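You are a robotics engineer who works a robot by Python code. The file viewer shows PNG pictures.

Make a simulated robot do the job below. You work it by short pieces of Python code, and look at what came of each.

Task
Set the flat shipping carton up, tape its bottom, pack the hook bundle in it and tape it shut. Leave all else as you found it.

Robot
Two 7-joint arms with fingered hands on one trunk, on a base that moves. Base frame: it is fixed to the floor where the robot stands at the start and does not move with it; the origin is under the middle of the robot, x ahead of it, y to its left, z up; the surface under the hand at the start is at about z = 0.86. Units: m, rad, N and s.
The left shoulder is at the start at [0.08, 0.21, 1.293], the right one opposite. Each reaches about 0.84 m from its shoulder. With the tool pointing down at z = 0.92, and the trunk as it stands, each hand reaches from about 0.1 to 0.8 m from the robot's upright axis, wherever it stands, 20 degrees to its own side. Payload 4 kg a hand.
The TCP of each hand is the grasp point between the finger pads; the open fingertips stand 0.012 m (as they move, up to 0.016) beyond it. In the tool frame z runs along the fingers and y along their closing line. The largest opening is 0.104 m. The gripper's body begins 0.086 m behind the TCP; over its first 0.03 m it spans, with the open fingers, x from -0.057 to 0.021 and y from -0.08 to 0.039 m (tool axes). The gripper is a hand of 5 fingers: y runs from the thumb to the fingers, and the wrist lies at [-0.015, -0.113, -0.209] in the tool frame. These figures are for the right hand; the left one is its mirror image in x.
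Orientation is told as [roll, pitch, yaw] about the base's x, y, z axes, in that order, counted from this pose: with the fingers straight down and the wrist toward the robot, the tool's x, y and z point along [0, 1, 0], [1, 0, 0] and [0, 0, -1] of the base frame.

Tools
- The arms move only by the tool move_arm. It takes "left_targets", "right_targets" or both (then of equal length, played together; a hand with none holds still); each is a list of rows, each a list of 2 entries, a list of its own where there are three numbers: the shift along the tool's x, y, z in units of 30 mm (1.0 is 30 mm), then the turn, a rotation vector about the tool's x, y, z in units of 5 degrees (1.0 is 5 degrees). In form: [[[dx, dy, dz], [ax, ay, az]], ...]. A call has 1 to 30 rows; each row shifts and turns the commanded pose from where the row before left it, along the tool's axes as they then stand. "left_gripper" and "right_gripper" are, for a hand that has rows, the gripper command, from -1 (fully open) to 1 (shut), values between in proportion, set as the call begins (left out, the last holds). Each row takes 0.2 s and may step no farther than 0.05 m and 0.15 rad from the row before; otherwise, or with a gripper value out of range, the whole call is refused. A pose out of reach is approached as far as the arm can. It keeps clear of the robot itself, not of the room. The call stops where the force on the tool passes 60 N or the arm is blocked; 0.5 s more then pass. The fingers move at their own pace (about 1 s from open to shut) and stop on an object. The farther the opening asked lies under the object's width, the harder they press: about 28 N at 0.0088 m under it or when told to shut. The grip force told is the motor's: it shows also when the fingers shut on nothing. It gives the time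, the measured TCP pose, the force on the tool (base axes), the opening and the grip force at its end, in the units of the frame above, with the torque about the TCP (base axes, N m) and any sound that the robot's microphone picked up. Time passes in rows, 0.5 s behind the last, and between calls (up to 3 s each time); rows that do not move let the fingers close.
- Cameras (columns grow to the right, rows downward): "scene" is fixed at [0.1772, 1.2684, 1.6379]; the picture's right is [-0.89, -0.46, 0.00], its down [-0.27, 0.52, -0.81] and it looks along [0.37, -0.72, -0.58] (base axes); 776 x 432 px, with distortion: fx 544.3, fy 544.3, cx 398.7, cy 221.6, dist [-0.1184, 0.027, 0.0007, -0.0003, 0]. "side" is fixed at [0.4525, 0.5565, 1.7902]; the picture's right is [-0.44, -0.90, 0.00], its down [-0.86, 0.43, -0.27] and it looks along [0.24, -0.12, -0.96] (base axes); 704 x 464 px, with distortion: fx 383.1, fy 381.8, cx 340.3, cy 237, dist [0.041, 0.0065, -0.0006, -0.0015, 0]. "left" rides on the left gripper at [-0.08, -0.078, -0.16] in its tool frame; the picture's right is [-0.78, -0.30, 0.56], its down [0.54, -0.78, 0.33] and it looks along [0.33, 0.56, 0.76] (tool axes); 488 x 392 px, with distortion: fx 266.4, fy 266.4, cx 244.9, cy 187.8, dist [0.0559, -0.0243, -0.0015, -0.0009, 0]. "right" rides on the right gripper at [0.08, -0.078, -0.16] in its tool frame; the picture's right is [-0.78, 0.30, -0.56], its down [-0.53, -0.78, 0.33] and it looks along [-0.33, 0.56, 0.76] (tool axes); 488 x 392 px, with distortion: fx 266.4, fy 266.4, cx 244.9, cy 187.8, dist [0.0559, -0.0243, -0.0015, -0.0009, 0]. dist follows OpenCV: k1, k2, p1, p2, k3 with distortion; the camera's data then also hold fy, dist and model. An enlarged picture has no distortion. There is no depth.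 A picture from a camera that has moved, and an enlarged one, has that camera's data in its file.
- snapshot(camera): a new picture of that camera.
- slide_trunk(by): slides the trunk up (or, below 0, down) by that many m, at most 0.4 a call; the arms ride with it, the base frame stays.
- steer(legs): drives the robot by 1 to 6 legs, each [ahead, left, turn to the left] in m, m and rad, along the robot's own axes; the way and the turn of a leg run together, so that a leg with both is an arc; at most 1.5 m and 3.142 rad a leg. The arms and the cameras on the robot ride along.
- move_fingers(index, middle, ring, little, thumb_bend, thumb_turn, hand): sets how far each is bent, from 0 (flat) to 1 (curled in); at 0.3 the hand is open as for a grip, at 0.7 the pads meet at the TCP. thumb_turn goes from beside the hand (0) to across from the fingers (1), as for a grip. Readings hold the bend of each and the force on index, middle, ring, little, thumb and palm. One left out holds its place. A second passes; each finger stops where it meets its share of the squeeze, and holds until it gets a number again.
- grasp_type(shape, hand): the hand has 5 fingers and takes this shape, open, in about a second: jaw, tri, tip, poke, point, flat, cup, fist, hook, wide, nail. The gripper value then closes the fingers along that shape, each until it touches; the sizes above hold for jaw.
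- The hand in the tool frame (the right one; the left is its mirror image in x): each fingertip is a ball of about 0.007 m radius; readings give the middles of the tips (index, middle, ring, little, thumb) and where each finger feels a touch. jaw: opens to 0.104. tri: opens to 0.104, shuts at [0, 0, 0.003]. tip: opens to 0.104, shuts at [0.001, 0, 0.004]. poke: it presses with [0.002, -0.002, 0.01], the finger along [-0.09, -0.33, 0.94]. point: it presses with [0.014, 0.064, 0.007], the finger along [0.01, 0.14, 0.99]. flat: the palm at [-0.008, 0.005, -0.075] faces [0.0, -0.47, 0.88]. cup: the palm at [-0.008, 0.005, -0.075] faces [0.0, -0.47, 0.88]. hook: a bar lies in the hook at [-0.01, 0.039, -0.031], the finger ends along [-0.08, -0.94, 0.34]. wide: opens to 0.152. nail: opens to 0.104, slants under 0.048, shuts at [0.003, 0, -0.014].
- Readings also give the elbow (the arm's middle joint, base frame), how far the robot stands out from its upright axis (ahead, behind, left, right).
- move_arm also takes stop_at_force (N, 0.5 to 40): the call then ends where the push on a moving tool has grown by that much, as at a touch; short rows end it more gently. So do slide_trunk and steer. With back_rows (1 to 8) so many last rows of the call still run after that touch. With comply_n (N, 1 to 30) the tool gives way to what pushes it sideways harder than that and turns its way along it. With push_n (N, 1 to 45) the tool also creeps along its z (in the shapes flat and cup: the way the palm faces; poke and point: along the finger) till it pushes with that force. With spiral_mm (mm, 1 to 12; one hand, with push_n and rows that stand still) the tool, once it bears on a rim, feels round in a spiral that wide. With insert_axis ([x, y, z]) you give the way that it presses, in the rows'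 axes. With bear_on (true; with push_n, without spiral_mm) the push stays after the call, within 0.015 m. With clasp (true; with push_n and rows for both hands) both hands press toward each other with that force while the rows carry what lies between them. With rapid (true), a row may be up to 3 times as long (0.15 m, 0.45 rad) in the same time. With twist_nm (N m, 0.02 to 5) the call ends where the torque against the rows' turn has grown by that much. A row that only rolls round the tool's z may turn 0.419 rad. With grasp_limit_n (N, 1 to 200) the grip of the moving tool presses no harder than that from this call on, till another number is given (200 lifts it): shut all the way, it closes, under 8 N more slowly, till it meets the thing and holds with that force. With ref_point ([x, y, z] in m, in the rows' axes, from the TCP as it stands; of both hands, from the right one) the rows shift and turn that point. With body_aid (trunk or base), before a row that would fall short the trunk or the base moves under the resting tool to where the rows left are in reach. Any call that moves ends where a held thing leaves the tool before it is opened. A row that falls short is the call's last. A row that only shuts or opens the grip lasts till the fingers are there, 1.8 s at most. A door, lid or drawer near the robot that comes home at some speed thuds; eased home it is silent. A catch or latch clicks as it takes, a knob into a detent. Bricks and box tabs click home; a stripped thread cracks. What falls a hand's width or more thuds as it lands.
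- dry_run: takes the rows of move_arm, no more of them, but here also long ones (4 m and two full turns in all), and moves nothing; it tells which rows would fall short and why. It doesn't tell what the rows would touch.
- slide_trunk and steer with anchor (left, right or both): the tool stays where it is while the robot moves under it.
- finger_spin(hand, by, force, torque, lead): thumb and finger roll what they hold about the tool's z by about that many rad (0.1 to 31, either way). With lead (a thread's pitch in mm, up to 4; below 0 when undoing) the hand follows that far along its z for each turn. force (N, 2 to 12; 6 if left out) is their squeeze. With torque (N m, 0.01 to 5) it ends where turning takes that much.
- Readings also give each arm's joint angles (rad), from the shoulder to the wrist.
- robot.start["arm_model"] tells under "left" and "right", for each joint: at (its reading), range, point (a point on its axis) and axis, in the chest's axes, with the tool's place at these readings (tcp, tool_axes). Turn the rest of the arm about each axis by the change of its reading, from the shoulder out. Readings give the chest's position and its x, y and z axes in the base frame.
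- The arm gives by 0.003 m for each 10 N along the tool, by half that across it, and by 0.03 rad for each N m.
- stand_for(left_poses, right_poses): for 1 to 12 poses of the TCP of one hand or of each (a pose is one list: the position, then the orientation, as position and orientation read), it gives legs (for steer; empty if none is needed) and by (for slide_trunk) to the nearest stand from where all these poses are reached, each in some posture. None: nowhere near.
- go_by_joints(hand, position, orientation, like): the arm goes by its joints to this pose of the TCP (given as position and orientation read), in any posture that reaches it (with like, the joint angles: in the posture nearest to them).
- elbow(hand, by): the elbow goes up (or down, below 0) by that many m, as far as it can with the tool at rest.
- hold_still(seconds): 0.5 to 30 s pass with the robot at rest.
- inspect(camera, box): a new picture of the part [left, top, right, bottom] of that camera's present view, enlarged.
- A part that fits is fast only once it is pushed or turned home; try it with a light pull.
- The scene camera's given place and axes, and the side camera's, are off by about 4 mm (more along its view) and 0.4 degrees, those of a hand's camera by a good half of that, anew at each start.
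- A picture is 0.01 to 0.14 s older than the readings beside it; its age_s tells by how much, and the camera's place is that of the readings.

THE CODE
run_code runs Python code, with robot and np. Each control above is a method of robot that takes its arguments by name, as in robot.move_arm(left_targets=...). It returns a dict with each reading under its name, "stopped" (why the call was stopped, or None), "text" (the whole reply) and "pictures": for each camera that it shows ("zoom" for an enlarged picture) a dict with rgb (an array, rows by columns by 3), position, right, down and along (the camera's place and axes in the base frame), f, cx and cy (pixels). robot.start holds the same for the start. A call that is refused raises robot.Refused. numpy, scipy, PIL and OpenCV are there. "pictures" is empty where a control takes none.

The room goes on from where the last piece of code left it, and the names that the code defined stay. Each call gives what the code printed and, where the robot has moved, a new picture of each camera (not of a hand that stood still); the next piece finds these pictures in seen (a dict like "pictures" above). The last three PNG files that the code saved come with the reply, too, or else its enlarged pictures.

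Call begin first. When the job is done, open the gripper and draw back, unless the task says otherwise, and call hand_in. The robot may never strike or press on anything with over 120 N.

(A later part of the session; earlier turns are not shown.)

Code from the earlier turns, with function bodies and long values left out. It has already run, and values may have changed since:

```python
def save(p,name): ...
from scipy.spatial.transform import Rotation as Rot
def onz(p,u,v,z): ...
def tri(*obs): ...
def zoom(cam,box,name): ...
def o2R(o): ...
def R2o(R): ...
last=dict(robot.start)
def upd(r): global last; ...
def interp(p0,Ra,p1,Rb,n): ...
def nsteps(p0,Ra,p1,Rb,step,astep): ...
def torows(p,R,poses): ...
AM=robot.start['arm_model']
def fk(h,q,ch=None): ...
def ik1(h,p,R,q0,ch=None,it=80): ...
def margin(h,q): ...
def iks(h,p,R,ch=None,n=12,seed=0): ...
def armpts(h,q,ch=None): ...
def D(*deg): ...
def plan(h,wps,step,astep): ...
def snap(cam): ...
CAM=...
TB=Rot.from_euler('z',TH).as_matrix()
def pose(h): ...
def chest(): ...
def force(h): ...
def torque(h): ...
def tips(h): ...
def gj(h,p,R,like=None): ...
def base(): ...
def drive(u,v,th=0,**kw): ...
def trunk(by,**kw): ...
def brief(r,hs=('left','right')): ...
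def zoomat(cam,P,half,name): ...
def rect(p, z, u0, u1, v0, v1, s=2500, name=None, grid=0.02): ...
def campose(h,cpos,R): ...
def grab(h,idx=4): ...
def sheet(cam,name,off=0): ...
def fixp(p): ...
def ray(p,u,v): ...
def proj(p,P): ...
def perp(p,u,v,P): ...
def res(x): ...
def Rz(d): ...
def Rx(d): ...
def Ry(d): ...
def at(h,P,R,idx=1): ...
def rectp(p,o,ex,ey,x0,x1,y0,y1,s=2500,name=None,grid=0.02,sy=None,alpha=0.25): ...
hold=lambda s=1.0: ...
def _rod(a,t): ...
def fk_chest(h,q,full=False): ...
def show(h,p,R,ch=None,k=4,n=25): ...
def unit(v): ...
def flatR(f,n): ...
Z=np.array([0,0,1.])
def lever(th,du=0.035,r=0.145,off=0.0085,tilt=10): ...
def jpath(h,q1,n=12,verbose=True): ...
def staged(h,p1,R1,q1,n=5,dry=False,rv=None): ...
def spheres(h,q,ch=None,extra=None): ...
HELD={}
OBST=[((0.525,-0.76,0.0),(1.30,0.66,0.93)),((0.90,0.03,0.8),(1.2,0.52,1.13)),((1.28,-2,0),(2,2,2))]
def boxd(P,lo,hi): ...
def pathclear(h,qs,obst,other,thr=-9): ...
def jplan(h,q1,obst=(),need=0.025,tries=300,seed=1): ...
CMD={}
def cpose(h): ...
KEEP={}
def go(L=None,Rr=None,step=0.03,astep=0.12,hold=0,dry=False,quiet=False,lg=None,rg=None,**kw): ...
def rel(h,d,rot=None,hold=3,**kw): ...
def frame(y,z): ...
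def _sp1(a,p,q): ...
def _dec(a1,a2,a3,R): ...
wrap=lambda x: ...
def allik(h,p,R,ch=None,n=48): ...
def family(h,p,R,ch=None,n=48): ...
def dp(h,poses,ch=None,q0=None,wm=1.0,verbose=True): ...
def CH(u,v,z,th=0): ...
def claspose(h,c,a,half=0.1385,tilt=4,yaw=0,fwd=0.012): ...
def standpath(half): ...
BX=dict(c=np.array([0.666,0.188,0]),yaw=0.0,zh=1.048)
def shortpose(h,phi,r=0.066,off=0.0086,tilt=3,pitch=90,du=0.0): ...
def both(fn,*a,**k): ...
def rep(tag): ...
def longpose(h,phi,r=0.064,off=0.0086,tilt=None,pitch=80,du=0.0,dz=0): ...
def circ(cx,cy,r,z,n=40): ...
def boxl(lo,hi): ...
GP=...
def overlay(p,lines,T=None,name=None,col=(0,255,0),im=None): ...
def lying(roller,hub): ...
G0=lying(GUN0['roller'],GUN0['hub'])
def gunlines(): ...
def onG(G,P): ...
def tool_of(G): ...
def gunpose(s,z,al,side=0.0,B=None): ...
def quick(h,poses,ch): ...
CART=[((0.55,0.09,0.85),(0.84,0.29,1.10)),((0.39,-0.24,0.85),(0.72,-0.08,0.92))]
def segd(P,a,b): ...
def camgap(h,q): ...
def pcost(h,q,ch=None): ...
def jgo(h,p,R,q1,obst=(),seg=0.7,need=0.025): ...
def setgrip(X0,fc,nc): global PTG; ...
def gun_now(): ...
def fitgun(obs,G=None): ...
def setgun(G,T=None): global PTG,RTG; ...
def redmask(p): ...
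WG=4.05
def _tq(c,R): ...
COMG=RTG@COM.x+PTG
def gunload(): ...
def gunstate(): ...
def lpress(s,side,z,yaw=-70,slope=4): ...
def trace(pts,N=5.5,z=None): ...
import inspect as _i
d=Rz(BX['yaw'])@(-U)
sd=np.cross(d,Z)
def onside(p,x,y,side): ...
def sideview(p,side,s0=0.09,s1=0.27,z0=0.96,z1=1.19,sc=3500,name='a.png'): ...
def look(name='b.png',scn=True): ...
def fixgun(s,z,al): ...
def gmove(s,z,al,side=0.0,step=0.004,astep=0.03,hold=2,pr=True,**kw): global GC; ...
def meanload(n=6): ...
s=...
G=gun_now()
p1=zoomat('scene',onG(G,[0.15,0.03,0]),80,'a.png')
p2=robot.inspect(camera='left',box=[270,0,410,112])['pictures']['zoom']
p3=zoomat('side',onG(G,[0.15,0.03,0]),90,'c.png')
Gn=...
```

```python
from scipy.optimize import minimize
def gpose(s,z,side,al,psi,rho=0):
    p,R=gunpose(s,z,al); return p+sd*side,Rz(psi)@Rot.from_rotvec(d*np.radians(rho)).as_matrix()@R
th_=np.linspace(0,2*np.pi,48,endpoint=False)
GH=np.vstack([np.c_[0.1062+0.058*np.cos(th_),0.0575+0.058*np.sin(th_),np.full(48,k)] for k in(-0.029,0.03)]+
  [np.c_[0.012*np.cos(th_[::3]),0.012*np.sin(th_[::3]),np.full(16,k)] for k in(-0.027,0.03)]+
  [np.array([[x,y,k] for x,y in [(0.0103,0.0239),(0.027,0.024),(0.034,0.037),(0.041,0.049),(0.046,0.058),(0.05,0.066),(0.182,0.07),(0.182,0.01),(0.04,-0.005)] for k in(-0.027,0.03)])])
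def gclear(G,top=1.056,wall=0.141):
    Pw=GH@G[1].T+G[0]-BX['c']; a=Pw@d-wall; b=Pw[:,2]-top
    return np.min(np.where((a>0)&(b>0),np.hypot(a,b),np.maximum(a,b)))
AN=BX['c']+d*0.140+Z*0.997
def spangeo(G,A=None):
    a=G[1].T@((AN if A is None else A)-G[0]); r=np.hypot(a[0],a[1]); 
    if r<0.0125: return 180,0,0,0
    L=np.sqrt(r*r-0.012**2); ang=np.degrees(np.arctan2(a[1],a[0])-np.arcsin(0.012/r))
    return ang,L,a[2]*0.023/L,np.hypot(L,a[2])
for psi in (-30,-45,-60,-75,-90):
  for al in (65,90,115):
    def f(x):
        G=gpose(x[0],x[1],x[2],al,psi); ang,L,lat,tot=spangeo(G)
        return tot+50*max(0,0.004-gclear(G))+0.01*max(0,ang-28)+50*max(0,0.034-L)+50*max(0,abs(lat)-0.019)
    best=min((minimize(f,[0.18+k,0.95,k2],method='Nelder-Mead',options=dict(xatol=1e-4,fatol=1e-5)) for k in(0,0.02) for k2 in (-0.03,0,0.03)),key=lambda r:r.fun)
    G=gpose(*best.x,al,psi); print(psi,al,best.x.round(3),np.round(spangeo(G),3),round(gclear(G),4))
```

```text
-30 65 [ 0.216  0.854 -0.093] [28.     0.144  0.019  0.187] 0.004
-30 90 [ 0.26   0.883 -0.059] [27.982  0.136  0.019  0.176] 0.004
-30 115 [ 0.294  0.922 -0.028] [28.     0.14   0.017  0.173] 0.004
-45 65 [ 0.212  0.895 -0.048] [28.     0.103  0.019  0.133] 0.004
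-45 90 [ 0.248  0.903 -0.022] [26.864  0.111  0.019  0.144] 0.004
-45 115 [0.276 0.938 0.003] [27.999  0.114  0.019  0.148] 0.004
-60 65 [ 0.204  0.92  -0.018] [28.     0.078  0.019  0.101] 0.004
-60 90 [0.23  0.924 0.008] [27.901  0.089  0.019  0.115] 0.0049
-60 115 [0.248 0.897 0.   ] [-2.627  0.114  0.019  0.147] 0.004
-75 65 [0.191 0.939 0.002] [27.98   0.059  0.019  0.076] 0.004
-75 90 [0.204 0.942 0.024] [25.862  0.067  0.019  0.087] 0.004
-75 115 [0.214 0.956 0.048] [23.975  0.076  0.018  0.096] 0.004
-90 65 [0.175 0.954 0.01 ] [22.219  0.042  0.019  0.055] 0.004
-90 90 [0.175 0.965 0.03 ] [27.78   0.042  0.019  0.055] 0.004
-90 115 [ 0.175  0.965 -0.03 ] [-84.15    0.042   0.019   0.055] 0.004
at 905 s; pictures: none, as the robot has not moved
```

```python
print(armpts('left',np.array(last['left_joint angles'])).round(3)); print(armpts('right',np.array(last['right_joint angles'])).round(3)); print(base(),chest()[0])
PATH=[(0.170,1.015,0,35,0),(0.185,0.99,0,42,-30),(0.185,0.975,0,48,-60),(0.177,0.958,0,48,-88),(0.176,0.954,0.005,72,-90)]
for x in PATH: G=gpose(*x); print(np.round(spangeo(G),3),round(gclear(G),4))
TP=[tool_of(gpose(*x)) for x in PATH]
LP=[lpress(0.03,0.054,1.05,yaw=-80,slope=12)]
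res=[]
for u in (0.0,0.1,0.19):
  for v in (0.16,0.3,0.42,0.54):
    for hd in (0,-20,-40):
      for z in (1.30,1.40):
        ch=(np.array([u,v,z]),Rz(hd)); cl=quick('left',LP,ch)
        if cl>50: continue
        res.append((round(quick('right',TP,ch),2),round(cl,2),u,v,hd,z))
res.sort(key=lambda r:r[0]+2*r[1]); print(*res[:15],sep='\n')
```

```text
[[0.268 0.371 1.464]
 [0.268 0.371 1.394]
 [0.294 0.435 1.336]
 [0.336 0.592 1.201]
 [0.428 0.557 1.2  ]
 [0.625 0.515 1.17 ]
 [0.634 0.458 1.13 ]]
[[ 0.267 -0.049  1.464]
 [ 0.268 -0.049  1.394]
 [ 0.215 -0.053  1.321]
 [ 0.079 -0.074  1.161]
 [ 0.162 -0.028  1.137]
 [ 0.317  0.072  1.049]
 [ 0.331  0.121  1.097]]
(np.float64(0.19216823396028176), np.float64(0.1582383956458938), np.float64(3.24652726464425e-05)) [0.1909 0.1625 1.3933]
[155.904   0.033  -0.      0.033] 0.0172
[110.175   0.038   0.014   0.044] 0.0186
[65.227  0.029  0.031  0.049] 0.0092
[25.986  0.037  0.023  0.052] 0.0052
[8.539 0.042 0.02  0.055] 0.005
(np.float64(3.29), np.float64(0.21), 0.19, 0.42, 0, 1.4)
(np.float64(3.52), np.float64(0.22), 0.0, 0.54, -20, 1.3)
(np.float64(3.73), np.float64(0.12), 0.19, 0.54, -20, 1.3)
(np.float64(4.08), np.float64(0.14), 0.19, 0.54, -20, 1.4)
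(np.float64(4.34), np.float64(0.09), 0.1, 0.54, -40, 1.3)
(np.float64(4.3), np.float64(0.14), 0.1, 0.54, -20, 1.3)
(np.float64(4.09), np.float64(0.34), 0.1, 0.42, 0, 1.4)
(np.float64(4.61), np.float64(0.13), 0.19, 0.54, -40, 1.3)
(np.float64(4.62), np.float64(0.14), 0.19, 0.42, -20, 1.3)
(np.float64(4.96), np.float64(0.14), 0.0, 0.42, -20, 1.3)
(np.float64(4.99), np.float64(0.13), 0.1, 0.42, -20, 1.3)
(np.float64(4.84), np.float64(0.22), 0.19, 0.42, -20, 1.4)
(np.float64(5.06), np.float64(0.16), 0.19, 0.3, 0, 1.3)
(np.float64(5.1), np.float64(0.16), 0.19, 0.42, 0, 1.3)
(np.float64(5.26), np.float64(0.18), 0.1, 0.3, 0, 1.3)
at 905 s; pictures: none, as the robot has not moved
```

```python
ch=CH(0.19,0.42,1.394)
dp('right',TP,ch,q0=np.array(last['right_joint angles']))
dp('left',LP,ch,q0=np.array(last['left_joint angles']))
r=drive(0.185,0.28,0,anchor='both'); print(r.get('heard'),gunstate(),gunload(),force('left').round(1),pose('left')[0]-LP[0][0])
print(last['left_joint angles'],last['right_joint angles'])
```

```text
right total 28.64
   [-0.5  -0.82  0.54  1.66  2.71 -1.88 -1.71] m 0.12 elbow [0.06 0.11 1.2 ]
   [ 0.01 -0.87  0.06  1.77  2.64 -1.53 -2.02] m 0.22 elbow [0.02 0.21 1.22]
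   [-1.02 -0.58 -0.07  1.74  0.72  1.44 -0.24] m 0.57 elbow [0.17 0.05 1.15]
   [-1.06 -0.19  0.06  1.47  0.92  1.63 -0.57] m 0.37 elbow [0.23 0.14 1.1 ]
   [-0.97 -0.32  0.09  1.78  1.17  1.6  -0.38] m 0.40 elbow [0.2  0.12 1.11]
left total 3.93
   [ 0.49  0.83 -1.53  1.35  1.5  -0.72 -0.88] m 1.04 elbow [0.45 0.75 1.19]
base [ 0.1841  0.285  -0.001 ] None
None (array([0.1673, 1.0204, 0.0018]), np.float64(35.14663594282007)) (array([-0.1413, -0.0123,  0.2423]), -0.0099443701572392) [ 0.2  0.3 12.5] [ 0.001  -0.001   0.0052]
[0.937, 0.829, -1.597, 1.426, 1.733, -0.937, -1.241] [-0.197, -0.726, 0.045, 1.768, 2.443, -1.66, -1.822]
at 909 s; pictures: scene, side
```

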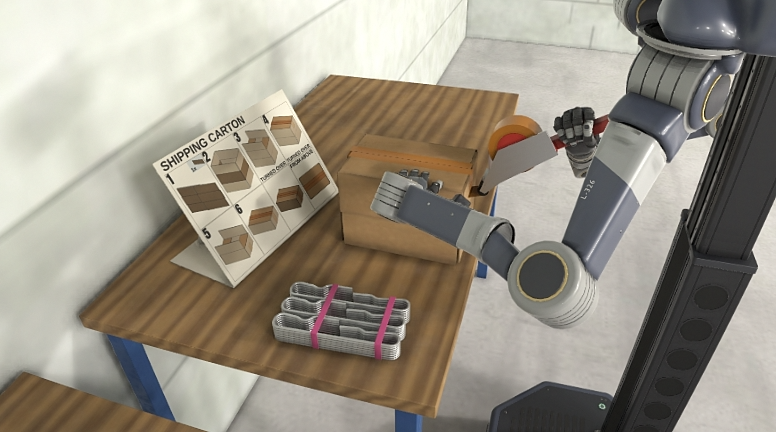

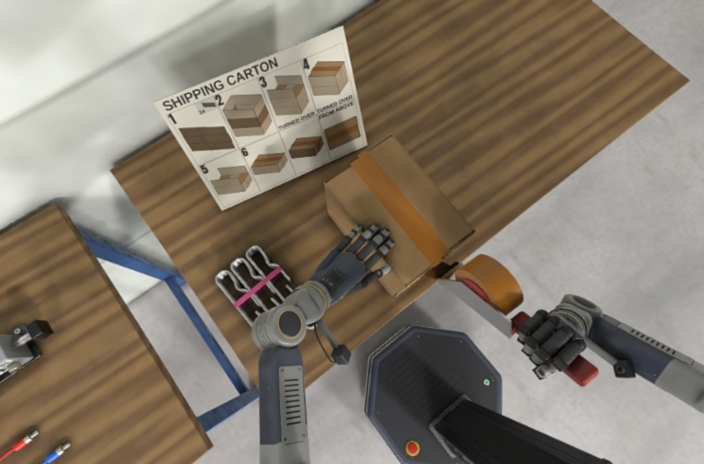

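```python
print(AM['right']['range'])
def best_branch(h,T,ch,sgn=-1):
    F=[q for q in allik(h,*T,ch,36) if q[5]*sgn>0]
    if not F: return 99,None
    c=[pcost(h,q) for q in F]; i=int(np.argmin(c)); return c[i],F[i]
FIN={'a72':tool_of(gpose(0.176,0.954,0.005,72,-90)),'a50k-20':tool_of(gpose(0.176,0.957,-0.015,48,-90)),'a30':tool_of(gpose(0.176,0.967,-0.03,22,-90)),'a110':tool_of(gpose(0.176,0.97,0.035,112,-90))}
for k,T in FIN.items():
    res=[]
    for u in (-0.15,0.0,0.15):
      for v in (0.16,0.3,0.45,0.6,0.75):
        for hd in (20,0,-20,-40,-60):
          for z in (1.25,1.44):
            ch=CH(u,v,z,hd); cl=quick('left',LP,ch)
            if cl>5: continue
            c,q=best_branch('right',T,ch)
            if q is not None: res.append((round(c,2),round(cl,2),u,v,hd,z,q.round(2)))
    res.sort(key=lambda r:r[0]+r[1]); print(k); print(*res[:5],sep='\n')
```

```text
[[-1.8675, 1.8675], [-1.15192, 2.16421], [-2.56563, 2.56563], [0.03491, 2.56563], [-2.86234, 2.86234], [-2.00713, 2.00713], [-3.00197, 3.00197]]
a72
(np.float64(0.52), np.float64(0.11), 0.15, 0.45, -20, 1.25, array([ 0.38,  0.57, -1.56,  1.92, -1.42, -1.56,  2.33]))
(np.float64(0.55), np.float64(0.08), 0.15, 0.6, -40, 1.25, array([ 0.38,  0.61, -1.33,  1.75, -1.28, -1.  ,  2.59]))
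(np.float64(0.55), np.float64(0.14), 0.15, 0.6, -20, 1.25, array([ 1.18,  0.33, -1.63,  2.02, -1.44, -0.84,  2.49]))
(np.float64(0.64), np.float64(0.19), 0.15, 0.45, 0, 1.25, array([-1.51, -0.22,  0.81,  2.16, -1.75, -1.3 ,  2.31]))
(np.float64(0.74), np.float64(0.17), 0.15, 0.75, -40, 1.44, array([ 0.47,  0.47, -1.1 ,  1.03, -2.18, -0.82, -2.62]))
a50k-20
(np.float64(0.56), np.float64(0.11), 0.15, 0.45, -20, 1.25, array([ 0.32,  0.59, -1.72,  1.73, -1.63, -1.54,  2.21]))
(np.float64(0.5), np.float64(0.19), 0.15, 0.45, 0, 1.25, array([-1.32, -0.22,  0.52,  1.94, -2.09, -1.23,  2.27]))
(np.float64(0.67), np.float64(0.08), 0.15, 0.6, -40, 1.25, array([ 0.38,  0.77, -1.7 ,  1.61, -1.54, -1.21,  2.61]))
(np.float64(0.65), np.float64(0.14), 0.15, 0.6, -20, 1.25, array([ 0.93,  0.84, -2.03,  1.86, -1.53, -1.41,  2.53]))
(np.float64(0.76), np.float64(0.43), 0.0, 0.6, -20, 1.25, array([ 0.39,  0.74, -1.33,  1.32, -1.61, -1.1 ,  2.68]))
a30
(np.float64(0.59), np.float64(0.11), 0.15, 0.45, -20, 1.25, array([ 0.31,  0.58, -1.86,  1.49, -1.83, -1.46,  2.09]))
(np.float64(0.67), np.float64(0.08), 0.15, 0.6, -40, 1.25, array([ 0.28,  0.86, -1.95,  1.38, -1.73, -1.36,  2.53]))
(np.float64(0.63), np.float64(0.19), 0.15, 0.45, 0, 1.25, array([-1.5 , -0.28,  0.6 ,  1.69, -2.29, -1.24,  2.18]))
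(np.float64(0.75), np.float64(0.14), 0.15, 0.6, -20, 1.25, array([ 0.94,  0.73, -2.15,  1.62, -1.92, -1.33,  2.43]))
(np.float64(0.64), np.float64(0.37), 0.15, 0.3, 20, 1.25, array([ 0.76,  0.26, -1.87,  1.55, -2.08, -1.6 ,  1.77]))
a110
(np.float64(0.26), np.float64(0.08), 0.15, 0.75, -40, 1.25, array([ 0.34,  0.75, -0.47,  1.39, -0.16, -0.59,  2.08]))
(np.float64(0.29), np.float64(0.14), 0.15, 0.6, -20, 1.25, array([ 0.84,  0.39, -0.83,  2.04, -0.45, -0.94,  2.23]))
(np.float64(0.38), np.float64(0.08), 0.15, 0.6, -40, 1.25, array([ 0.34,  0.64, -0.85,  1.75, -0.51, -0.97,  2.47]))
(np.float64(0.5), np.float64(0.11), 0.15, 0.45, -20, 1.25, array([ 0.61,  0.51, -1.27,  2.14, -0.86, -1.49,  2.56]))
(np.float64(0.49), np.float64(0.17), 0.15, 0.75, -40, 1.44, array([ 0.61,  1.14, -1.94,  1.03, -0.77, -0.78, -2.35]))
at 909 s; pictures: none, as the robot has not moved
```

```python
def mkpath(als,psis,zs):
    out=[]
    for al,psi,z in zip(als,psis,zs):
        s=0.16
        while gclear(gpose(s,z,0,al,psi))<0.006: s+=0.001
        out.append((round(s,3),z,0,al,psi))
    return out
psis=np.linspace(0,-90,10)
PA=mkpath([35,42,50,56,58,58,56,52,48,46],psis,[1.015,1.005,1.0,0.995,0.99,0.985,0.98,0.97,0.962,0.956])+[(0.177,0.954,0.003,58,-90),(0.177,0.954,0.005,72,-90)]
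for x in PA: print(x,np.round(spangeo(gpose(*x)),3))
TPA=[tool_of(gpose(*x)) for x in PA]
def dpc(h,poses,ch,q0=None,wm=2.0):
    F=[np.array(allik(h,p,R,ch,48)) for p,R in poses]
    if any(len(f)==0 for f in F): return 99,None
    if q0 is not None:
        F[0]=F[0][(F[0][:,5]*q0[5]>0)&(np.abs(F[0][:,4]-q0[4])<1.3)&(np.abs(F[0][:,2]-q0[2])<1.6)]
        if len(F[0])==0: return 99,None
    c=np.array([pcost(h,q) for q in F[0]]); bp=[]
    for a,b in zip(F[:-1],F[1:]):
        M=c[:,None]+wm*((a[:,None]-b[None])**2).sum(2); bp.append(M.argmin(0)); c=M.min(0)+np.array([pcost(h,q) for q in b])
    i=c.argmin(); tot=c[i]; idx=[i]
    for b in bp[::-1]: idx.append(b[idx[-1]])
    return tot,np.array([f[i] for f,i in zip(F,idx[::-1])])
q0=np.array(last['right_joint angles']);res=[]
import time;t0=time.time()
for u in (0.0,0.1,0.185):
  for v,hd in ((0.28,0),(0.28,15),(0.38,0),(0.38,-15),(0.48,-20),(0.48,-35)):
    for z in (1.15,1.25,1.35):
        ch=CH(u,v,z,hd); cl=quick('left',LP,ch)
        if cl>5: continue
        c,Q=dpc('right',TPA,ch,q0)
        if Q is not None: res.append((round(c,2),round(cl,2),u,v,hd,z,Q))
res.sort(key=lambda r:r[0]+r[1]); print(time.time()-t0)
for r in res[:8]: print(r[:6])
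for r in res[:3]: print(r[6].round(2))
```

```text
(0.16, 1.015, 0, 35, np.float64(0.0)) [-199.499    0.024   -0.       0.024]
(0.165, 1.005, 0, 42, np.float64(-10.0)) [128.385   0.023   0.004   0.023]
(0.169, 1.0, 0, 50, np.float64(-20.0)) [110.325   0.025   0.009   0.027]
(0.178, 0.995, 0, 56, np.float64(-30.0)) [99.178  0.031  0.014  0.036]
(0.184, 0.99, 0, 58, np.float64(-40.0)) [89.867  0.032  0.02   0.043]
(0.187, 0.985, 0, 58, np.float64(-50.0)) [78.673  0.03   0.027  0.047]
(0.187, 0.98, 0, 56, np.float64(-60.0)) [63.678  0.026  0.035  0.049]
(0.185, 0.97, 0, 52, np.float64(-70.0)) [44.971  0.029  0.034  0.051]
(0.181, 0.962, 0, 48, np.float64(-80.0)) [33.866  0.034  0.028  0.053]
(0.177, 0.956, 0, 46, np.float64(-90.0)) [26.981  0.039  0.022  0.054]
(0.177, 0.954, 0.003, 58, -90) [19.827  0.041  0.021  0.056]
(0.177, 0.954, 0.005, 72, -90) [8.539 0.042 0.02  0.056]
27.348950624465942
(np.float64(8.12), np.float64(0.13), 0.0, 0.48, -20, 1.15)
(np.float64(8.61), np.float64(0.49), 0.0, 0.38, 0, 1.15)
(np.float64(10.73), np.float64(0.12), 0.1, 0.48, -35, 1.15)
(np.float64(11.09), np.float64(0.1), 0.1, 0.48, -20, 1.15)
(np.float64(11.34), np.float64(0.14), 0.0, 0.38, -15, 1.15)
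(np.float64(12.87), np.float64(0.29), 0.0, 0.28, 0, 1.15)
(np.float64(13.16), np.float64(0.13), 0.185, 0.48, -35, 1.15)
(np.float64(14.31), np.float64(0.15), 0.0, 0.48, -20, 1.25)
[[ 0.57  0.55 -0.57  1.61  2.56 -1.24 -0.8 ]
 [ 0.55  0.5  -0.59  1.76  2.37 -0.95 -0.72]
 [ 0.6   0.55 -0.77  1.86  2.23 -0.56 -0.61]
 [ 0.72  0.72 -1.08  1.93  2.32 -0.1  -0.65]
 [ 0.7   0.82 -1.22  1.97  2.21  0.25 -0.59]
 [ 0.58  0.82 -1.25  1.96  2.19  0.51 -0.73]
 [ 0.44  0.82 -1.26  1.9   2.06  0.74 -0.79]
 [ 0.32  0.91 -1.36  1.77  1.95  1.01 -0.79]
 [ 0.17  0.99 -1.41  1.59  1.92  1.23 -0.83]
 [ 0.03  1.08 -1.44  1.39  1.97  1.41 -0.86]
 [ 0.08  1.14 -1.4   1.46  2.13  1.48 -0.78]
 [ 0.14  1.12 -1.25  1.53  2.24  1.47 -0.73]]
[[ 1.28  0.34 -1.05  2.02  2.48 -1.03 -0.83]
 [ 1.26  0.3  -1.14  2.14  2.26 -0.72 -0.74]
 [ 1.22  0.51 -1.32  2.21  2.13 -0.2  -0.63]
 [ 1.11  0.75 -1.43  2.24  2.31  0.32 -0.77]
 [ 0.93  0.76 -1.43  2.24  2.28  0.63 -0.89]
 [ 0.75  0.78 -1.42  2.18  2.16  0.89 -0.96]
 [ 0.57  0.79 -1.39  2.07  2.02  1.09 -1.02]
 [ 0.41  0.78 -1.36  1.91  1.86  1.23 -1.07]
 [ 0.28  0.88 -1.38  1.72  1.83  1.43 -1.09]
 [ 0.14  0.89 -1.29  1.51  1.77  1.5  -1.12]
 [ 0.18  0.95 -1.25  1.6   1.9   1.59 -1.06]
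 [ 0.21  0.91 -1.09  1.7   1.97  1.59 -1.  ]]
[[ 0.47  0.48 -0.64  1.74  2.56 -1.26 -0.72]
 [ 0.48  0.42 -0.7   1.89  2.37 -0.97 -0.66]
 [ 0.55  0.49 -0.9   2.    2.22 -0.58 -0.54]
 [ 0.66  0.69 -1.2   2.07  2.17 -0.11 -0.46]
 [ 0.61  0.8  -1.34  2.12  2.28  0.27 -0.64]
 [ 0.48  0.8  -1.37  2.11  2.23  0.55 -0.76]
 [ 0.32  0.8  -1.38  2.06  2.09  0.79 -0.84]
 [ 0.18  0.88 -1.47  1.93  1.96  1.07 -0.85]
 [ 0.01  0.96 -1.5   1.76  1.92  1.29 -0.9 ]
 [-0.13  1.04 -1.5   1.57  1.95  1.47 -0.94]
 [-0.09  1.12 -1.47  1.64  2.13  1.55 -0.85]
 [-0.03  1.1  -1.32  1.71  2.25  1.54 -0.78]]
at 909 s; pictures: none, as the robot has not moved
```

```python
def st_():
    print(' gun',gunstate()[0],'F',gunload()[0].round(1),'L',force('left').round(1),(pose('left')[0]-LP[0][0]).round(4),last.get('heard'))
    print('  ',last['left_joint angles'],last['right_joint angles'],(TB.T@last['left_elbow']).round(2),(TB.T@last['right_elbow']).round(2),chest()[0].round(3))
r=drive(0.09,0.32,0,anchor='both'); st_()
r=upd(robot.slide_trunk(by=-0.12,anchor='both')); print(r['stopped']); st_()
r=drive(0.03,0.40,np.radians(-10),anchor='both'); st_()
```

```text
base [0.0936 0.3178 0.01  ] None
 gun [ 0.1663  1.0197 -0.0004] F [-0.5 -0.6 -0.1] L [-0.3 -0.4  3.2] [ 0.0014 -0.0011  0.0063] rip
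   [0.518, 0.93, -1.342, 0.99, 1.883, -0.969, -1.374] [-0.208, -0.428, 0.244, 1.649, 2.452, -1.642, -1.56] [0.37 0.66 1.21] [0.03 0.08 1.13] [0.092 0.317 1.394]
None
 gun [0.1657 1.0201 0.0002] F [-0.  -0.  -0.6] L [-0.5 -0.2  0. ] [ 0.0016 -0.0016  0.0064] rip
   [0.583, 1.124, -1.318, 1.218, 1.878, -1.038, -1.073] [-0.208, -0.463, 0.291, 2.063, 2.457, -1.375, -1.286] [0.39 0.69 1.14] [0.02 0.08 1.02] [0.093 0.317 1.275]
base [ 0.0284  0.396  -0.185 ] None
 gun [ 0.1656  1.0185 -0.0012] F [-0.3 -0.4 -0.2] L [ 0.5 -0.3 -0.5] [ 0.0019 -0.0029  0.0071] rip
   [0.552, 1.169, -1.285, 1.059, 1.876, -0.974, -1.042] [-0.251, 0.01, 0.478, 1.752, 2.325, -1.543, -0.93] [0.39 0.7  1.15] [0.05 0.19 0.97] [0.03  0.398 1.273]
at 919 s; pictures: scene, side
```

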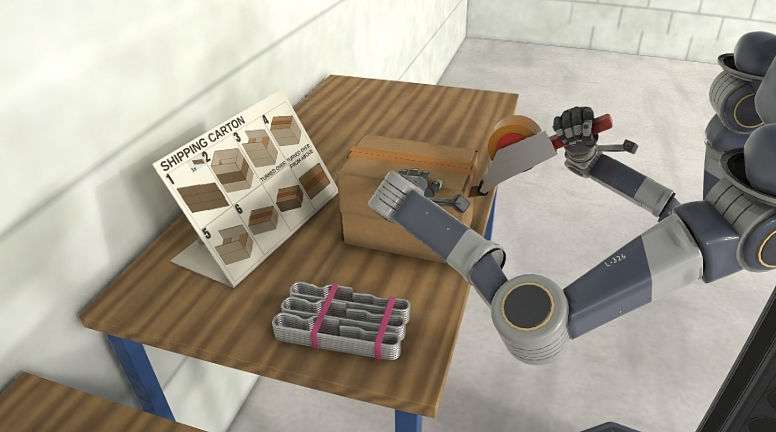

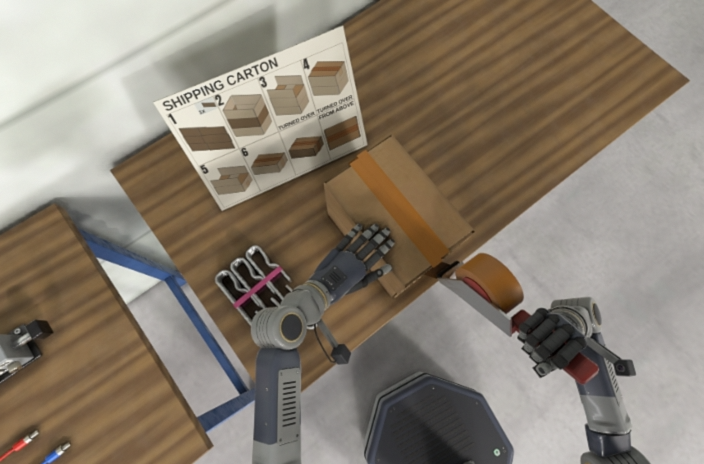

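```python
r=upd(robot.slide_trunk(by=-0.12,anchor='both')); print(r['stopped']); st_()
r=drive(0.0,0.48,np.radians(-20),anchor='both'); st_()
CMD.clear()
r=go(L=lpress(0.03,0.054,1.05,yaw=-80,slope=12),step=0.002,hold=2,quiet=True); st_()
print(dpc('right',TPA,chest(),np.array(last['right_joint angles']))[1].round(2))
go(Rr=TPA,step=0.05,astep=0.14,dry=True);
```

```text
None
 gun [ 0.1664  1.0206 -0.0025] F [-0.4 -0.5 -0.5] L [ 0.5  0.4 -0.6] [ 0.0025 -0.0018  0.006 ] rip
   [0.555, 1.391, -1.213, 1.121, 1.925, -1.086, -0.84] [-0.202, 0.23, 0.478, 1.991, 2.19, -1.319, -0.543] [0.41 0.71 1.09] [0.12 0.19 0.86] [0.03  0.398 1.156]
base [-0.0015  0.483  -0.352 ] None
 gun [ 0.1651  1.0183 -0.0007] F [-0.2 -0.2 -0.1] L [0. 0. 0.] [ 0.0026 -0.0017  0.0058] rip
   [0.564, 1.426, -1.223, 1.047, 1.892, -1.025, -0.77] [-0.138, 0.52, 0.436, 1.637, 2.173, -1.499, -0.489] [0.43 0.74 1.1 ] [0.13 0.24 0.88] [0.004 0.483 1.149]
  !! off left 0.0065 0.028
 gun [ 0.1656  1.0184 -0.0011] F [ 0.1  0.1 -0.9] L [ 1.3 -1.6  7.8] [-0.0002  0.0005  0.0065] rip
   [0.564, 1.436, -1.236, 1.054, 1.878, -1.028, -0.74] [-0.136, 0.522, 0.436, 1.635, 2.173, -1.499, -0.489] [0.43 0.73 1.1 ] [0.13 0.24 0.88] [0.003 0.482 1.149]
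[[ 0.58  0.55 -0.56  1.62  2.56 -1.24 -0.79]
 [ 0.56  0.49 -0.58  1.77  2.37 -0.95 -0.71]
 [ 0.61  0.55 -0.76  1.87  2.23 -0.57 -0.6 ]
 [ 0.73  0.72 -1.08  1.94  2.27 -0.11 -0.6 ]
 [ 0.71  0.82 -1.22  1.98  2.23  0.25 -0.61]
 [ 0.59  0.82 -1.25  1.97  2.2   0.51 -0.74]
 [ 0.45  0.82 -1.26  1.91  2.07  0.74 -0.8 ]
 [ 0.33  0.91 -1.36  1.79  1.96  1.01 -0.8 ]
 [ 0.18  0.99 -1.41  1.61  1.92  1.23 -0.84]
 [ 0.04  1.08 -1.44  1.41  1.97  1.42 -0.86]
 [ 0.09  1.14 -1.41  1.47  2.13  1.48 -0.78]
 [ 0.15  1.12 -1.25  1.54  2.24  1.47 -0.73]]
['every row is in reach']
at 927 s; pictures: scene, left, side
```

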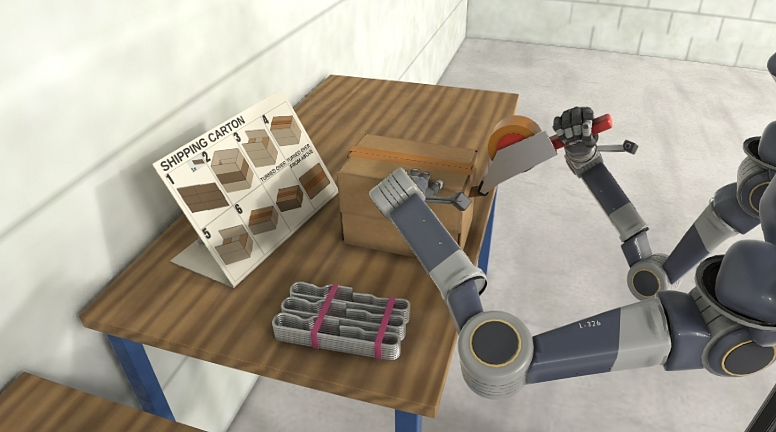

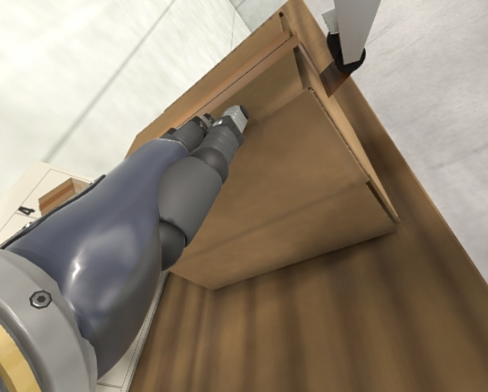

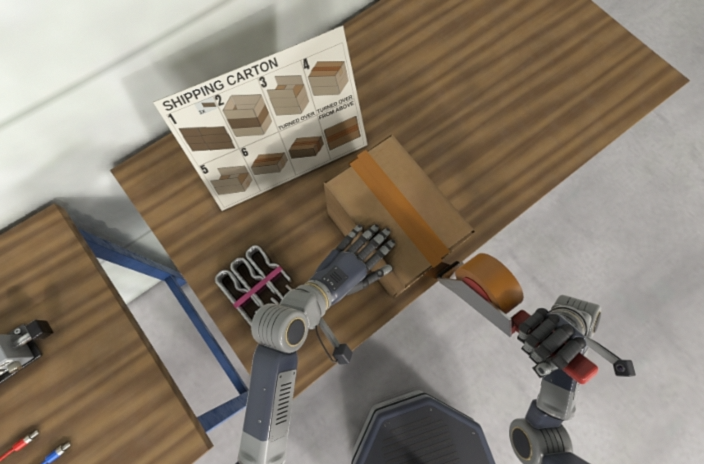

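```python
def gm(x,step=0.012,astep=0.04,hold=2,**kw):
    r=go(Rr=tool_of(gpose(*x)),step=step,astep=astep,hold=hold,quiet=True,**kw)
    G=gun_now();e=G[0]-BX['c']
    print(np.round(x,3),'at',np.array([e@d,e[2],e@sd]).round(4),'span',np.round(spangeo(G),3),'F',(force('right')+[0,0,WG]).round(1),'L',force('left').round(1),r['stopped'] or '',r.get('heard') or '')
    print('     q',last['right_joint angles'],(TB.T@last['right_elbow']).round(2))
    return r
PA[0]=(0.166,1.015,0,35,0)
for x in PA[:6]:
    r=gm(x)
    if r['stopped'] or np.linalg.norm(force('right')+[0,0,WG])>4: print('HALT');break
z0=robot.inspect(camera='left',box=[250,0,450,160]); save(z0['pictures']['zoom'],'b.png')
```

```text
[ 0.166  1.015  0.    35.     0.   ] at [0.1672 1.0168 0.0019] span [-199.785    0.031   -0.001    0.031] F [ 0.5  0.5 -0.3] L [ 2.  -0.3  8.3]  
     q [-0.145, 0.506, 0.429, 1.656, 2.155, -1.499, -0.504] [0.13 0.24 0.88]
[  0.165   1.005   0.     42.    -10.   ] at [0.1653 1.0053 0.0012] span [129.535   0.024   0.003   0.024] F [ 0.3  0.1 -0.5] L [ 0.6 -0.8  5.8]  
     q [-0.216, 0.456, 0.401, 1.78, 1.977, -1.239, -0.485] [0.12 0.25 0.87]
[  0.169   1.      0.     50.    -20.   ] at [ 0.1694  1.0007 -0.0014] span [112.059   0.025   0.011   0.027] F [ 0.1  0.1 -0.8] L [ 1.3 -0.7  7.6]  
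     q [-0.279, 0.45, 0.353, 1.881, 1.726, -0.958, -0.354] [0.12 0.26 0.87]
[  0.178   0.995   0.     56.    -30.   ] at [0.1785 0.9964 0.0013] span [102.478   0.032   0.013   0.037] F [ 0.  -0.9  0. ] L [1.4 0.  7.1]  
     q [-0.349, 0.443, 0.304, 1.957, 1.415, -0.717, -0.164] [0.12 0.26 0.87]
[  0.184   0.99    0.     58.    -40.   ] at [ 0.1835  0.9913 -0.0003] span [91.381  0.031  0.021  0.042] F [0.7 0.5 0.3] L [1.4 0.5 7.9]  
     q [-0.454, 0.424, 0.286, 1.99, 1.105, -0.517, -0.026] [0.11 0.27 0.87]
[  0.187   0.985   0.     58.    -50.   ] at [0.1884 0.9859 0.0026] span [83.334  0.033  0.025  0.048] F [-0.2 -1.7 -0.5] L [ 1.2 -0.6  6.8]  
     q [-0.651, 0.419, 0.36, 1.979, 0.724, -0.323, 0.127] [0.1  0.3  0.87]
at 939 s; pictures: scene, right, side, b.png
```

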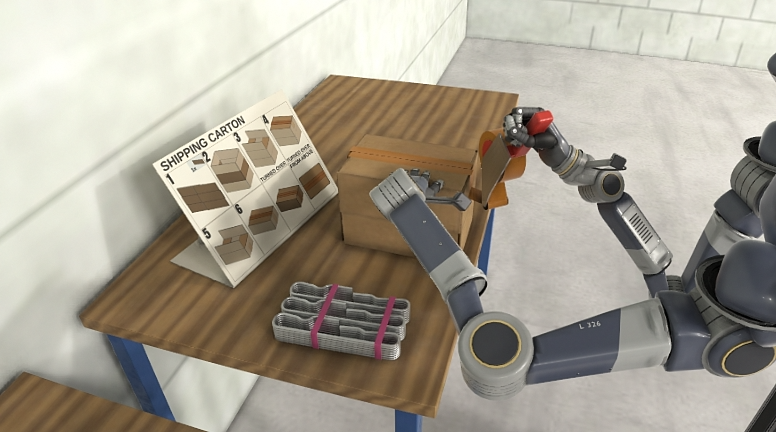

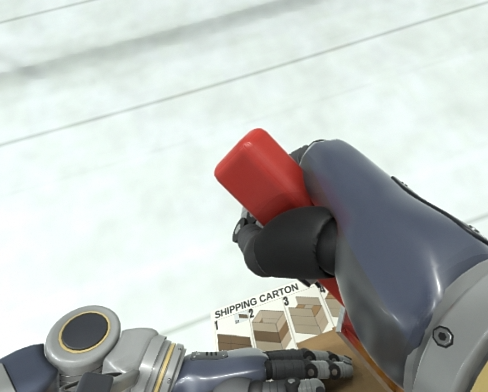

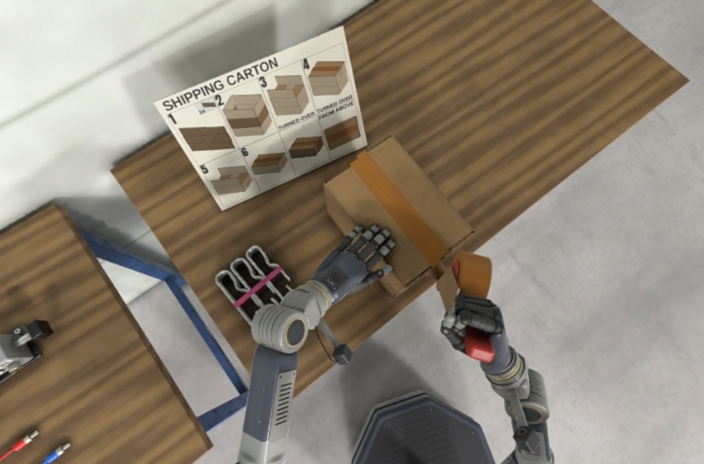

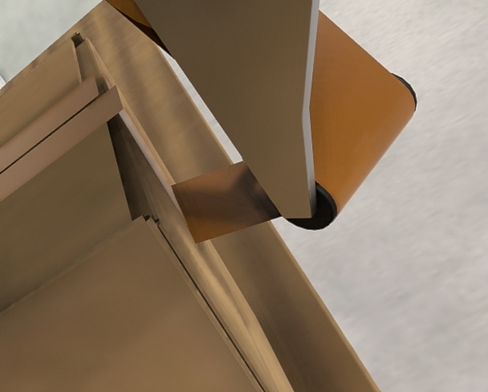

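```python
for x in PA[6:10]:
    r=gm(x)
    if r['stopped'] or r.get('heard') not in (None,'','rip') or np.linalg.norm(force('right')+[0,0,WG])>5: print('HALT');break
z0=robot.inspect(camera='left',box=[250,0,450,160]); save(z0['pictures']['zoom'],'b.png')
```

```text
[  0.187   0.98    0.     56.    -60.   ] at [0.1867 0.9814 0.0006] span [66.16   0.026  0.036  0.048] F [ 0.3 -0.5 -0.5] L [0.9 0.6 7.7]  
     q [-0.939, 0.457, 0.567, 1.92, 0.386, -0.159, 0.192] [0.09 0.33 0.87]
[  0.185   0.97    0.     52.    -70.   ] at [0.1853 0.9707 0.0008] span [47.049  0.029  0.034  0.051] F [-1.1 -0.4  0.1] L [ 0.6 -0.8  7. ]  snap
     q [-1.18, 0.525, 0.77, 1.798, 0.204, 0.054, 0.093] [0.08 0.37 0.88]
HALT
at 942 s; pictures: scene, right, left, side, b.png
```

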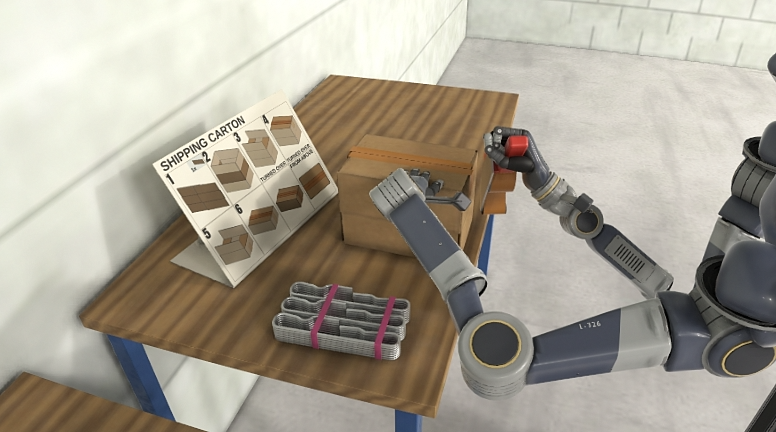

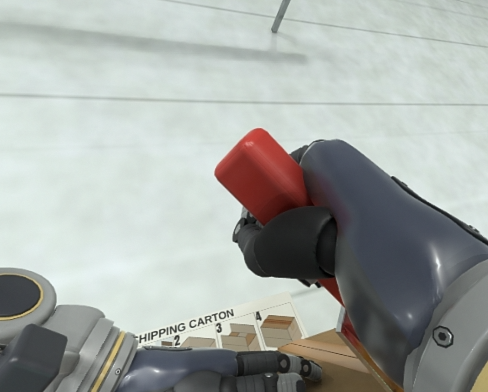

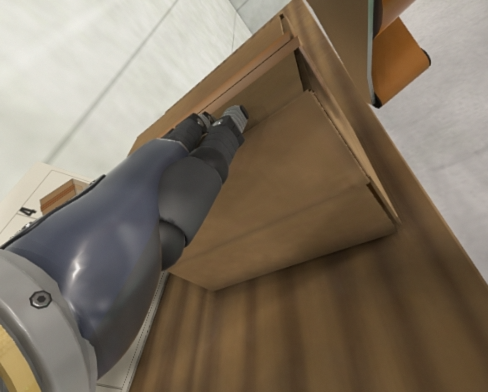

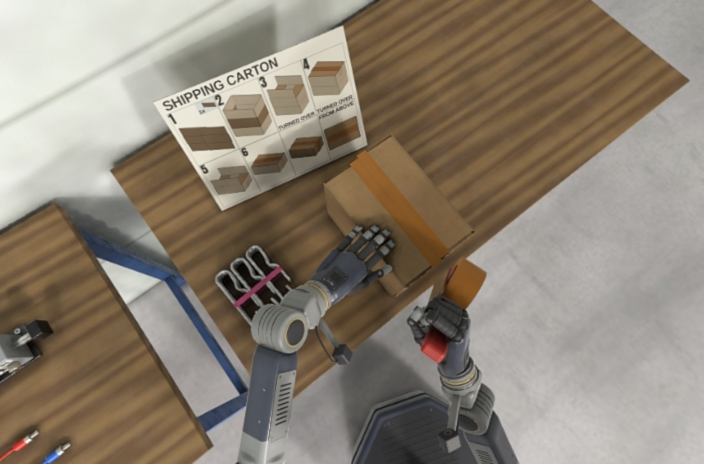

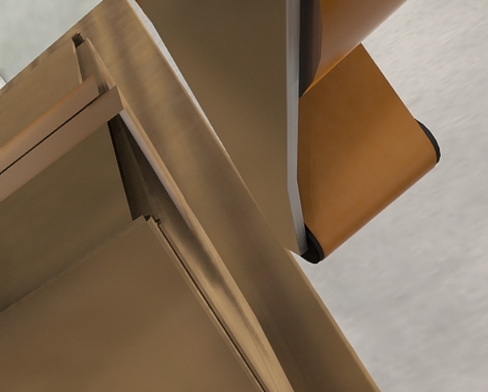

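```python
for x in [(0.215,0.99,0,54,-60),(0.23,1.02,0,54,-40),(0.24,1.05,0,50,-20),(0.24,1.07,-0.02,45,0)]:
    r=gm(x,step=0.02,astep=0.07,hold=0)
    if r['stopped']: break
z0=robot.inspect(camera='left',box=[270,20,410,132]); save(z0['pictures']['zoom'],'b.png')
zoomat('scene',onG(gun_now(),[0.03,0.02,0]),35,'a.png')
zoomat('side',onG(gun_now(),[0.03,0.02,0]),40,'c.png');
```

```text
[  0.215   0.99    0.     54.    -60.   ] at [0.2146 0.9898 0.0022] span [98.063  0.038  0.038  0.074] F [ 0.5  1.4 -0.8] L [ 0.4 -0.6  7.6]  
     q [-1.058, 0.407, 0.656, 2.032, 0.346, -0.195, 0.199] [0.08 0.33 0.87]
[  0.23   1.02   0.    54.   -40.  ] at [ 0.2313  1.0207 -0.0008] span [135.162   0.072   0.019   0.094] F [ 0.7  0.4 -0.3] L [ 1.3 -1.4  7.5]  
     q [-0.562, 0.372, 0.398, 2.19, 1.005, -0.604, 0.051] [0.09 0.28 0.86]
[  0.24   1.05   0.    50.   -20.  ] at [0.2411 1.0503 0.001 ] span [152.757   0.109   0.007   0.114] F [-0.3  0.8 -0.1] L [ 1.3 -0.8  6.2]  
     q [-0.3, 0.48, 0.461, 2.154, 1.55, -1.035, 0.012] [0.13 0.26 0.88]
[ 0.24  1.07 -0.02 45.    0.  ] at [ 0.2421  1.0691 -0.0196] span [164.384   0.124   0.004   0.126] F [ 0.5  0.6 -0.3] L [0.7 0.3 7.5]  
     q [-0.082, 0.663, 0.527, 1.89, 1.972, -1.424, 0.054] [0.17 0.22 0.9 ]
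at 948 s; pictures: scene, right, left, side, b.png, a.png, c.png
```

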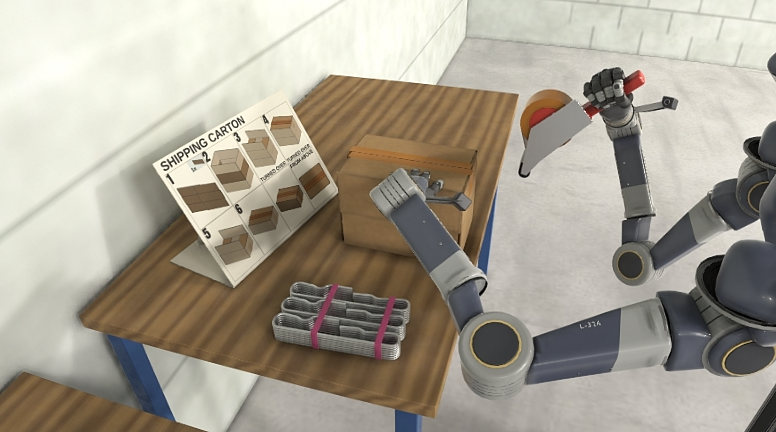

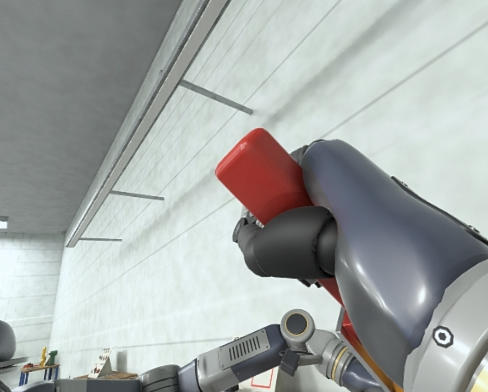

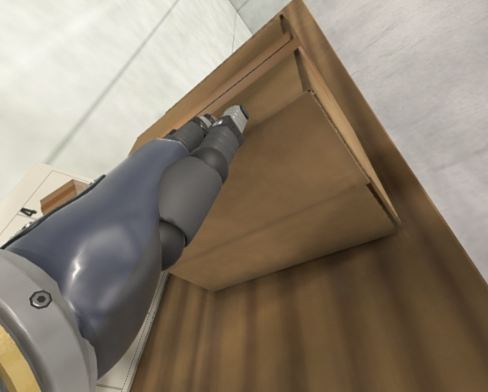

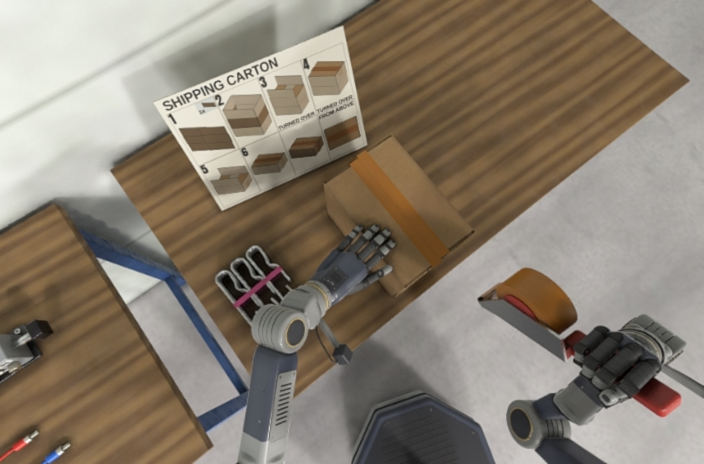

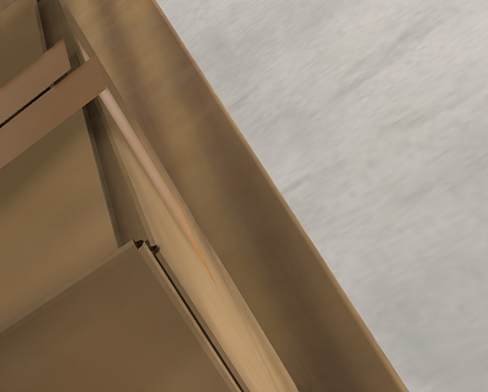

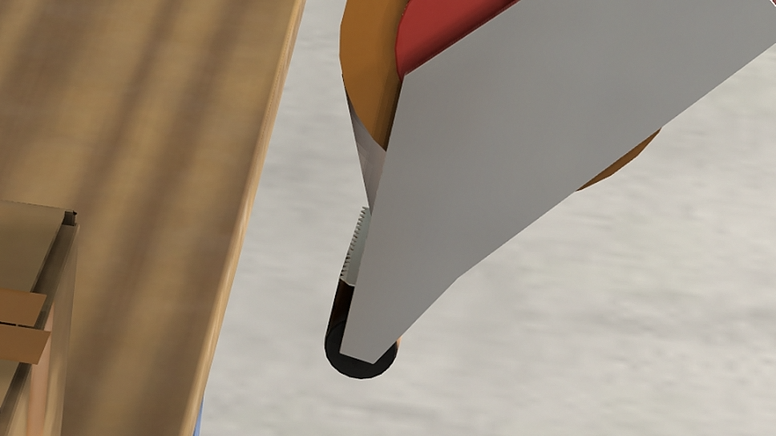

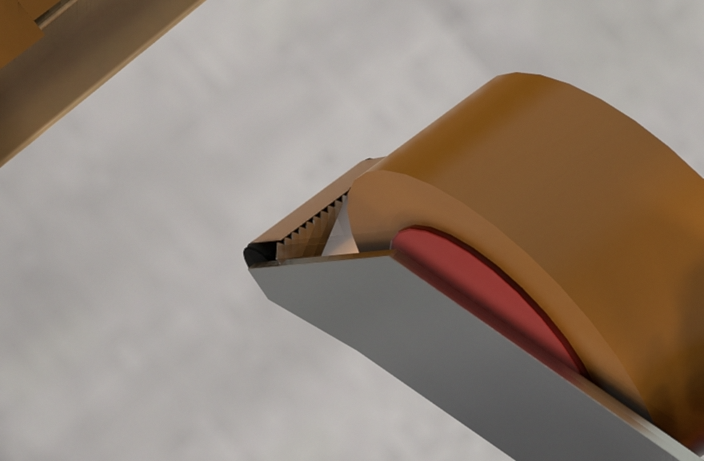

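```python
KEEP['left']=False;KEEP['right']=False;CMD.clear()
go(L=rel('left',[0,0,0.05]),step=0.01,quiet=True)
go(L=rel('left',[-0.05,0.06,0.03]),Rr=rel('right',[-0.02,-0.08,0.0]),step=0.02,quiet=True)
trunk(0.12,anchor='both')
r=upd(robot.steer(legs=[[0,0,float(-base()[2])]],anchor='both')); print(base(),r['stopped'])
drive(0.0,0.25,0,anchor='both')
print(pose('left')[0],pose('right')[0],last['left_joint angles'],last['right_joint angles'],(TB.T@last['left_elbow']).round(2),(TB.T@last['right_elbow']).round(2))
print(CAM); print(COMG,WG); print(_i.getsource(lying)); print(G0); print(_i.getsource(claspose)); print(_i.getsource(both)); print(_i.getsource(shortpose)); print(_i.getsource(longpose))
```

```text
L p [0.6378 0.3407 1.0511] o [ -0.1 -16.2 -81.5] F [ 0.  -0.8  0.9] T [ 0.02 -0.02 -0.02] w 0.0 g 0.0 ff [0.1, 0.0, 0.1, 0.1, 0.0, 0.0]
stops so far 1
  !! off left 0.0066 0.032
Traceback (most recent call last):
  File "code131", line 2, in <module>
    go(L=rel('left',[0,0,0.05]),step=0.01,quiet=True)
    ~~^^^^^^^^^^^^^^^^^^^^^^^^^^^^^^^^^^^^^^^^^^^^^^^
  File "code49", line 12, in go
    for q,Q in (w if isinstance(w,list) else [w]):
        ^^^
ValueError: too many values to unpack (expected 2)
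at 949 s; pictures: scene, left, side
```

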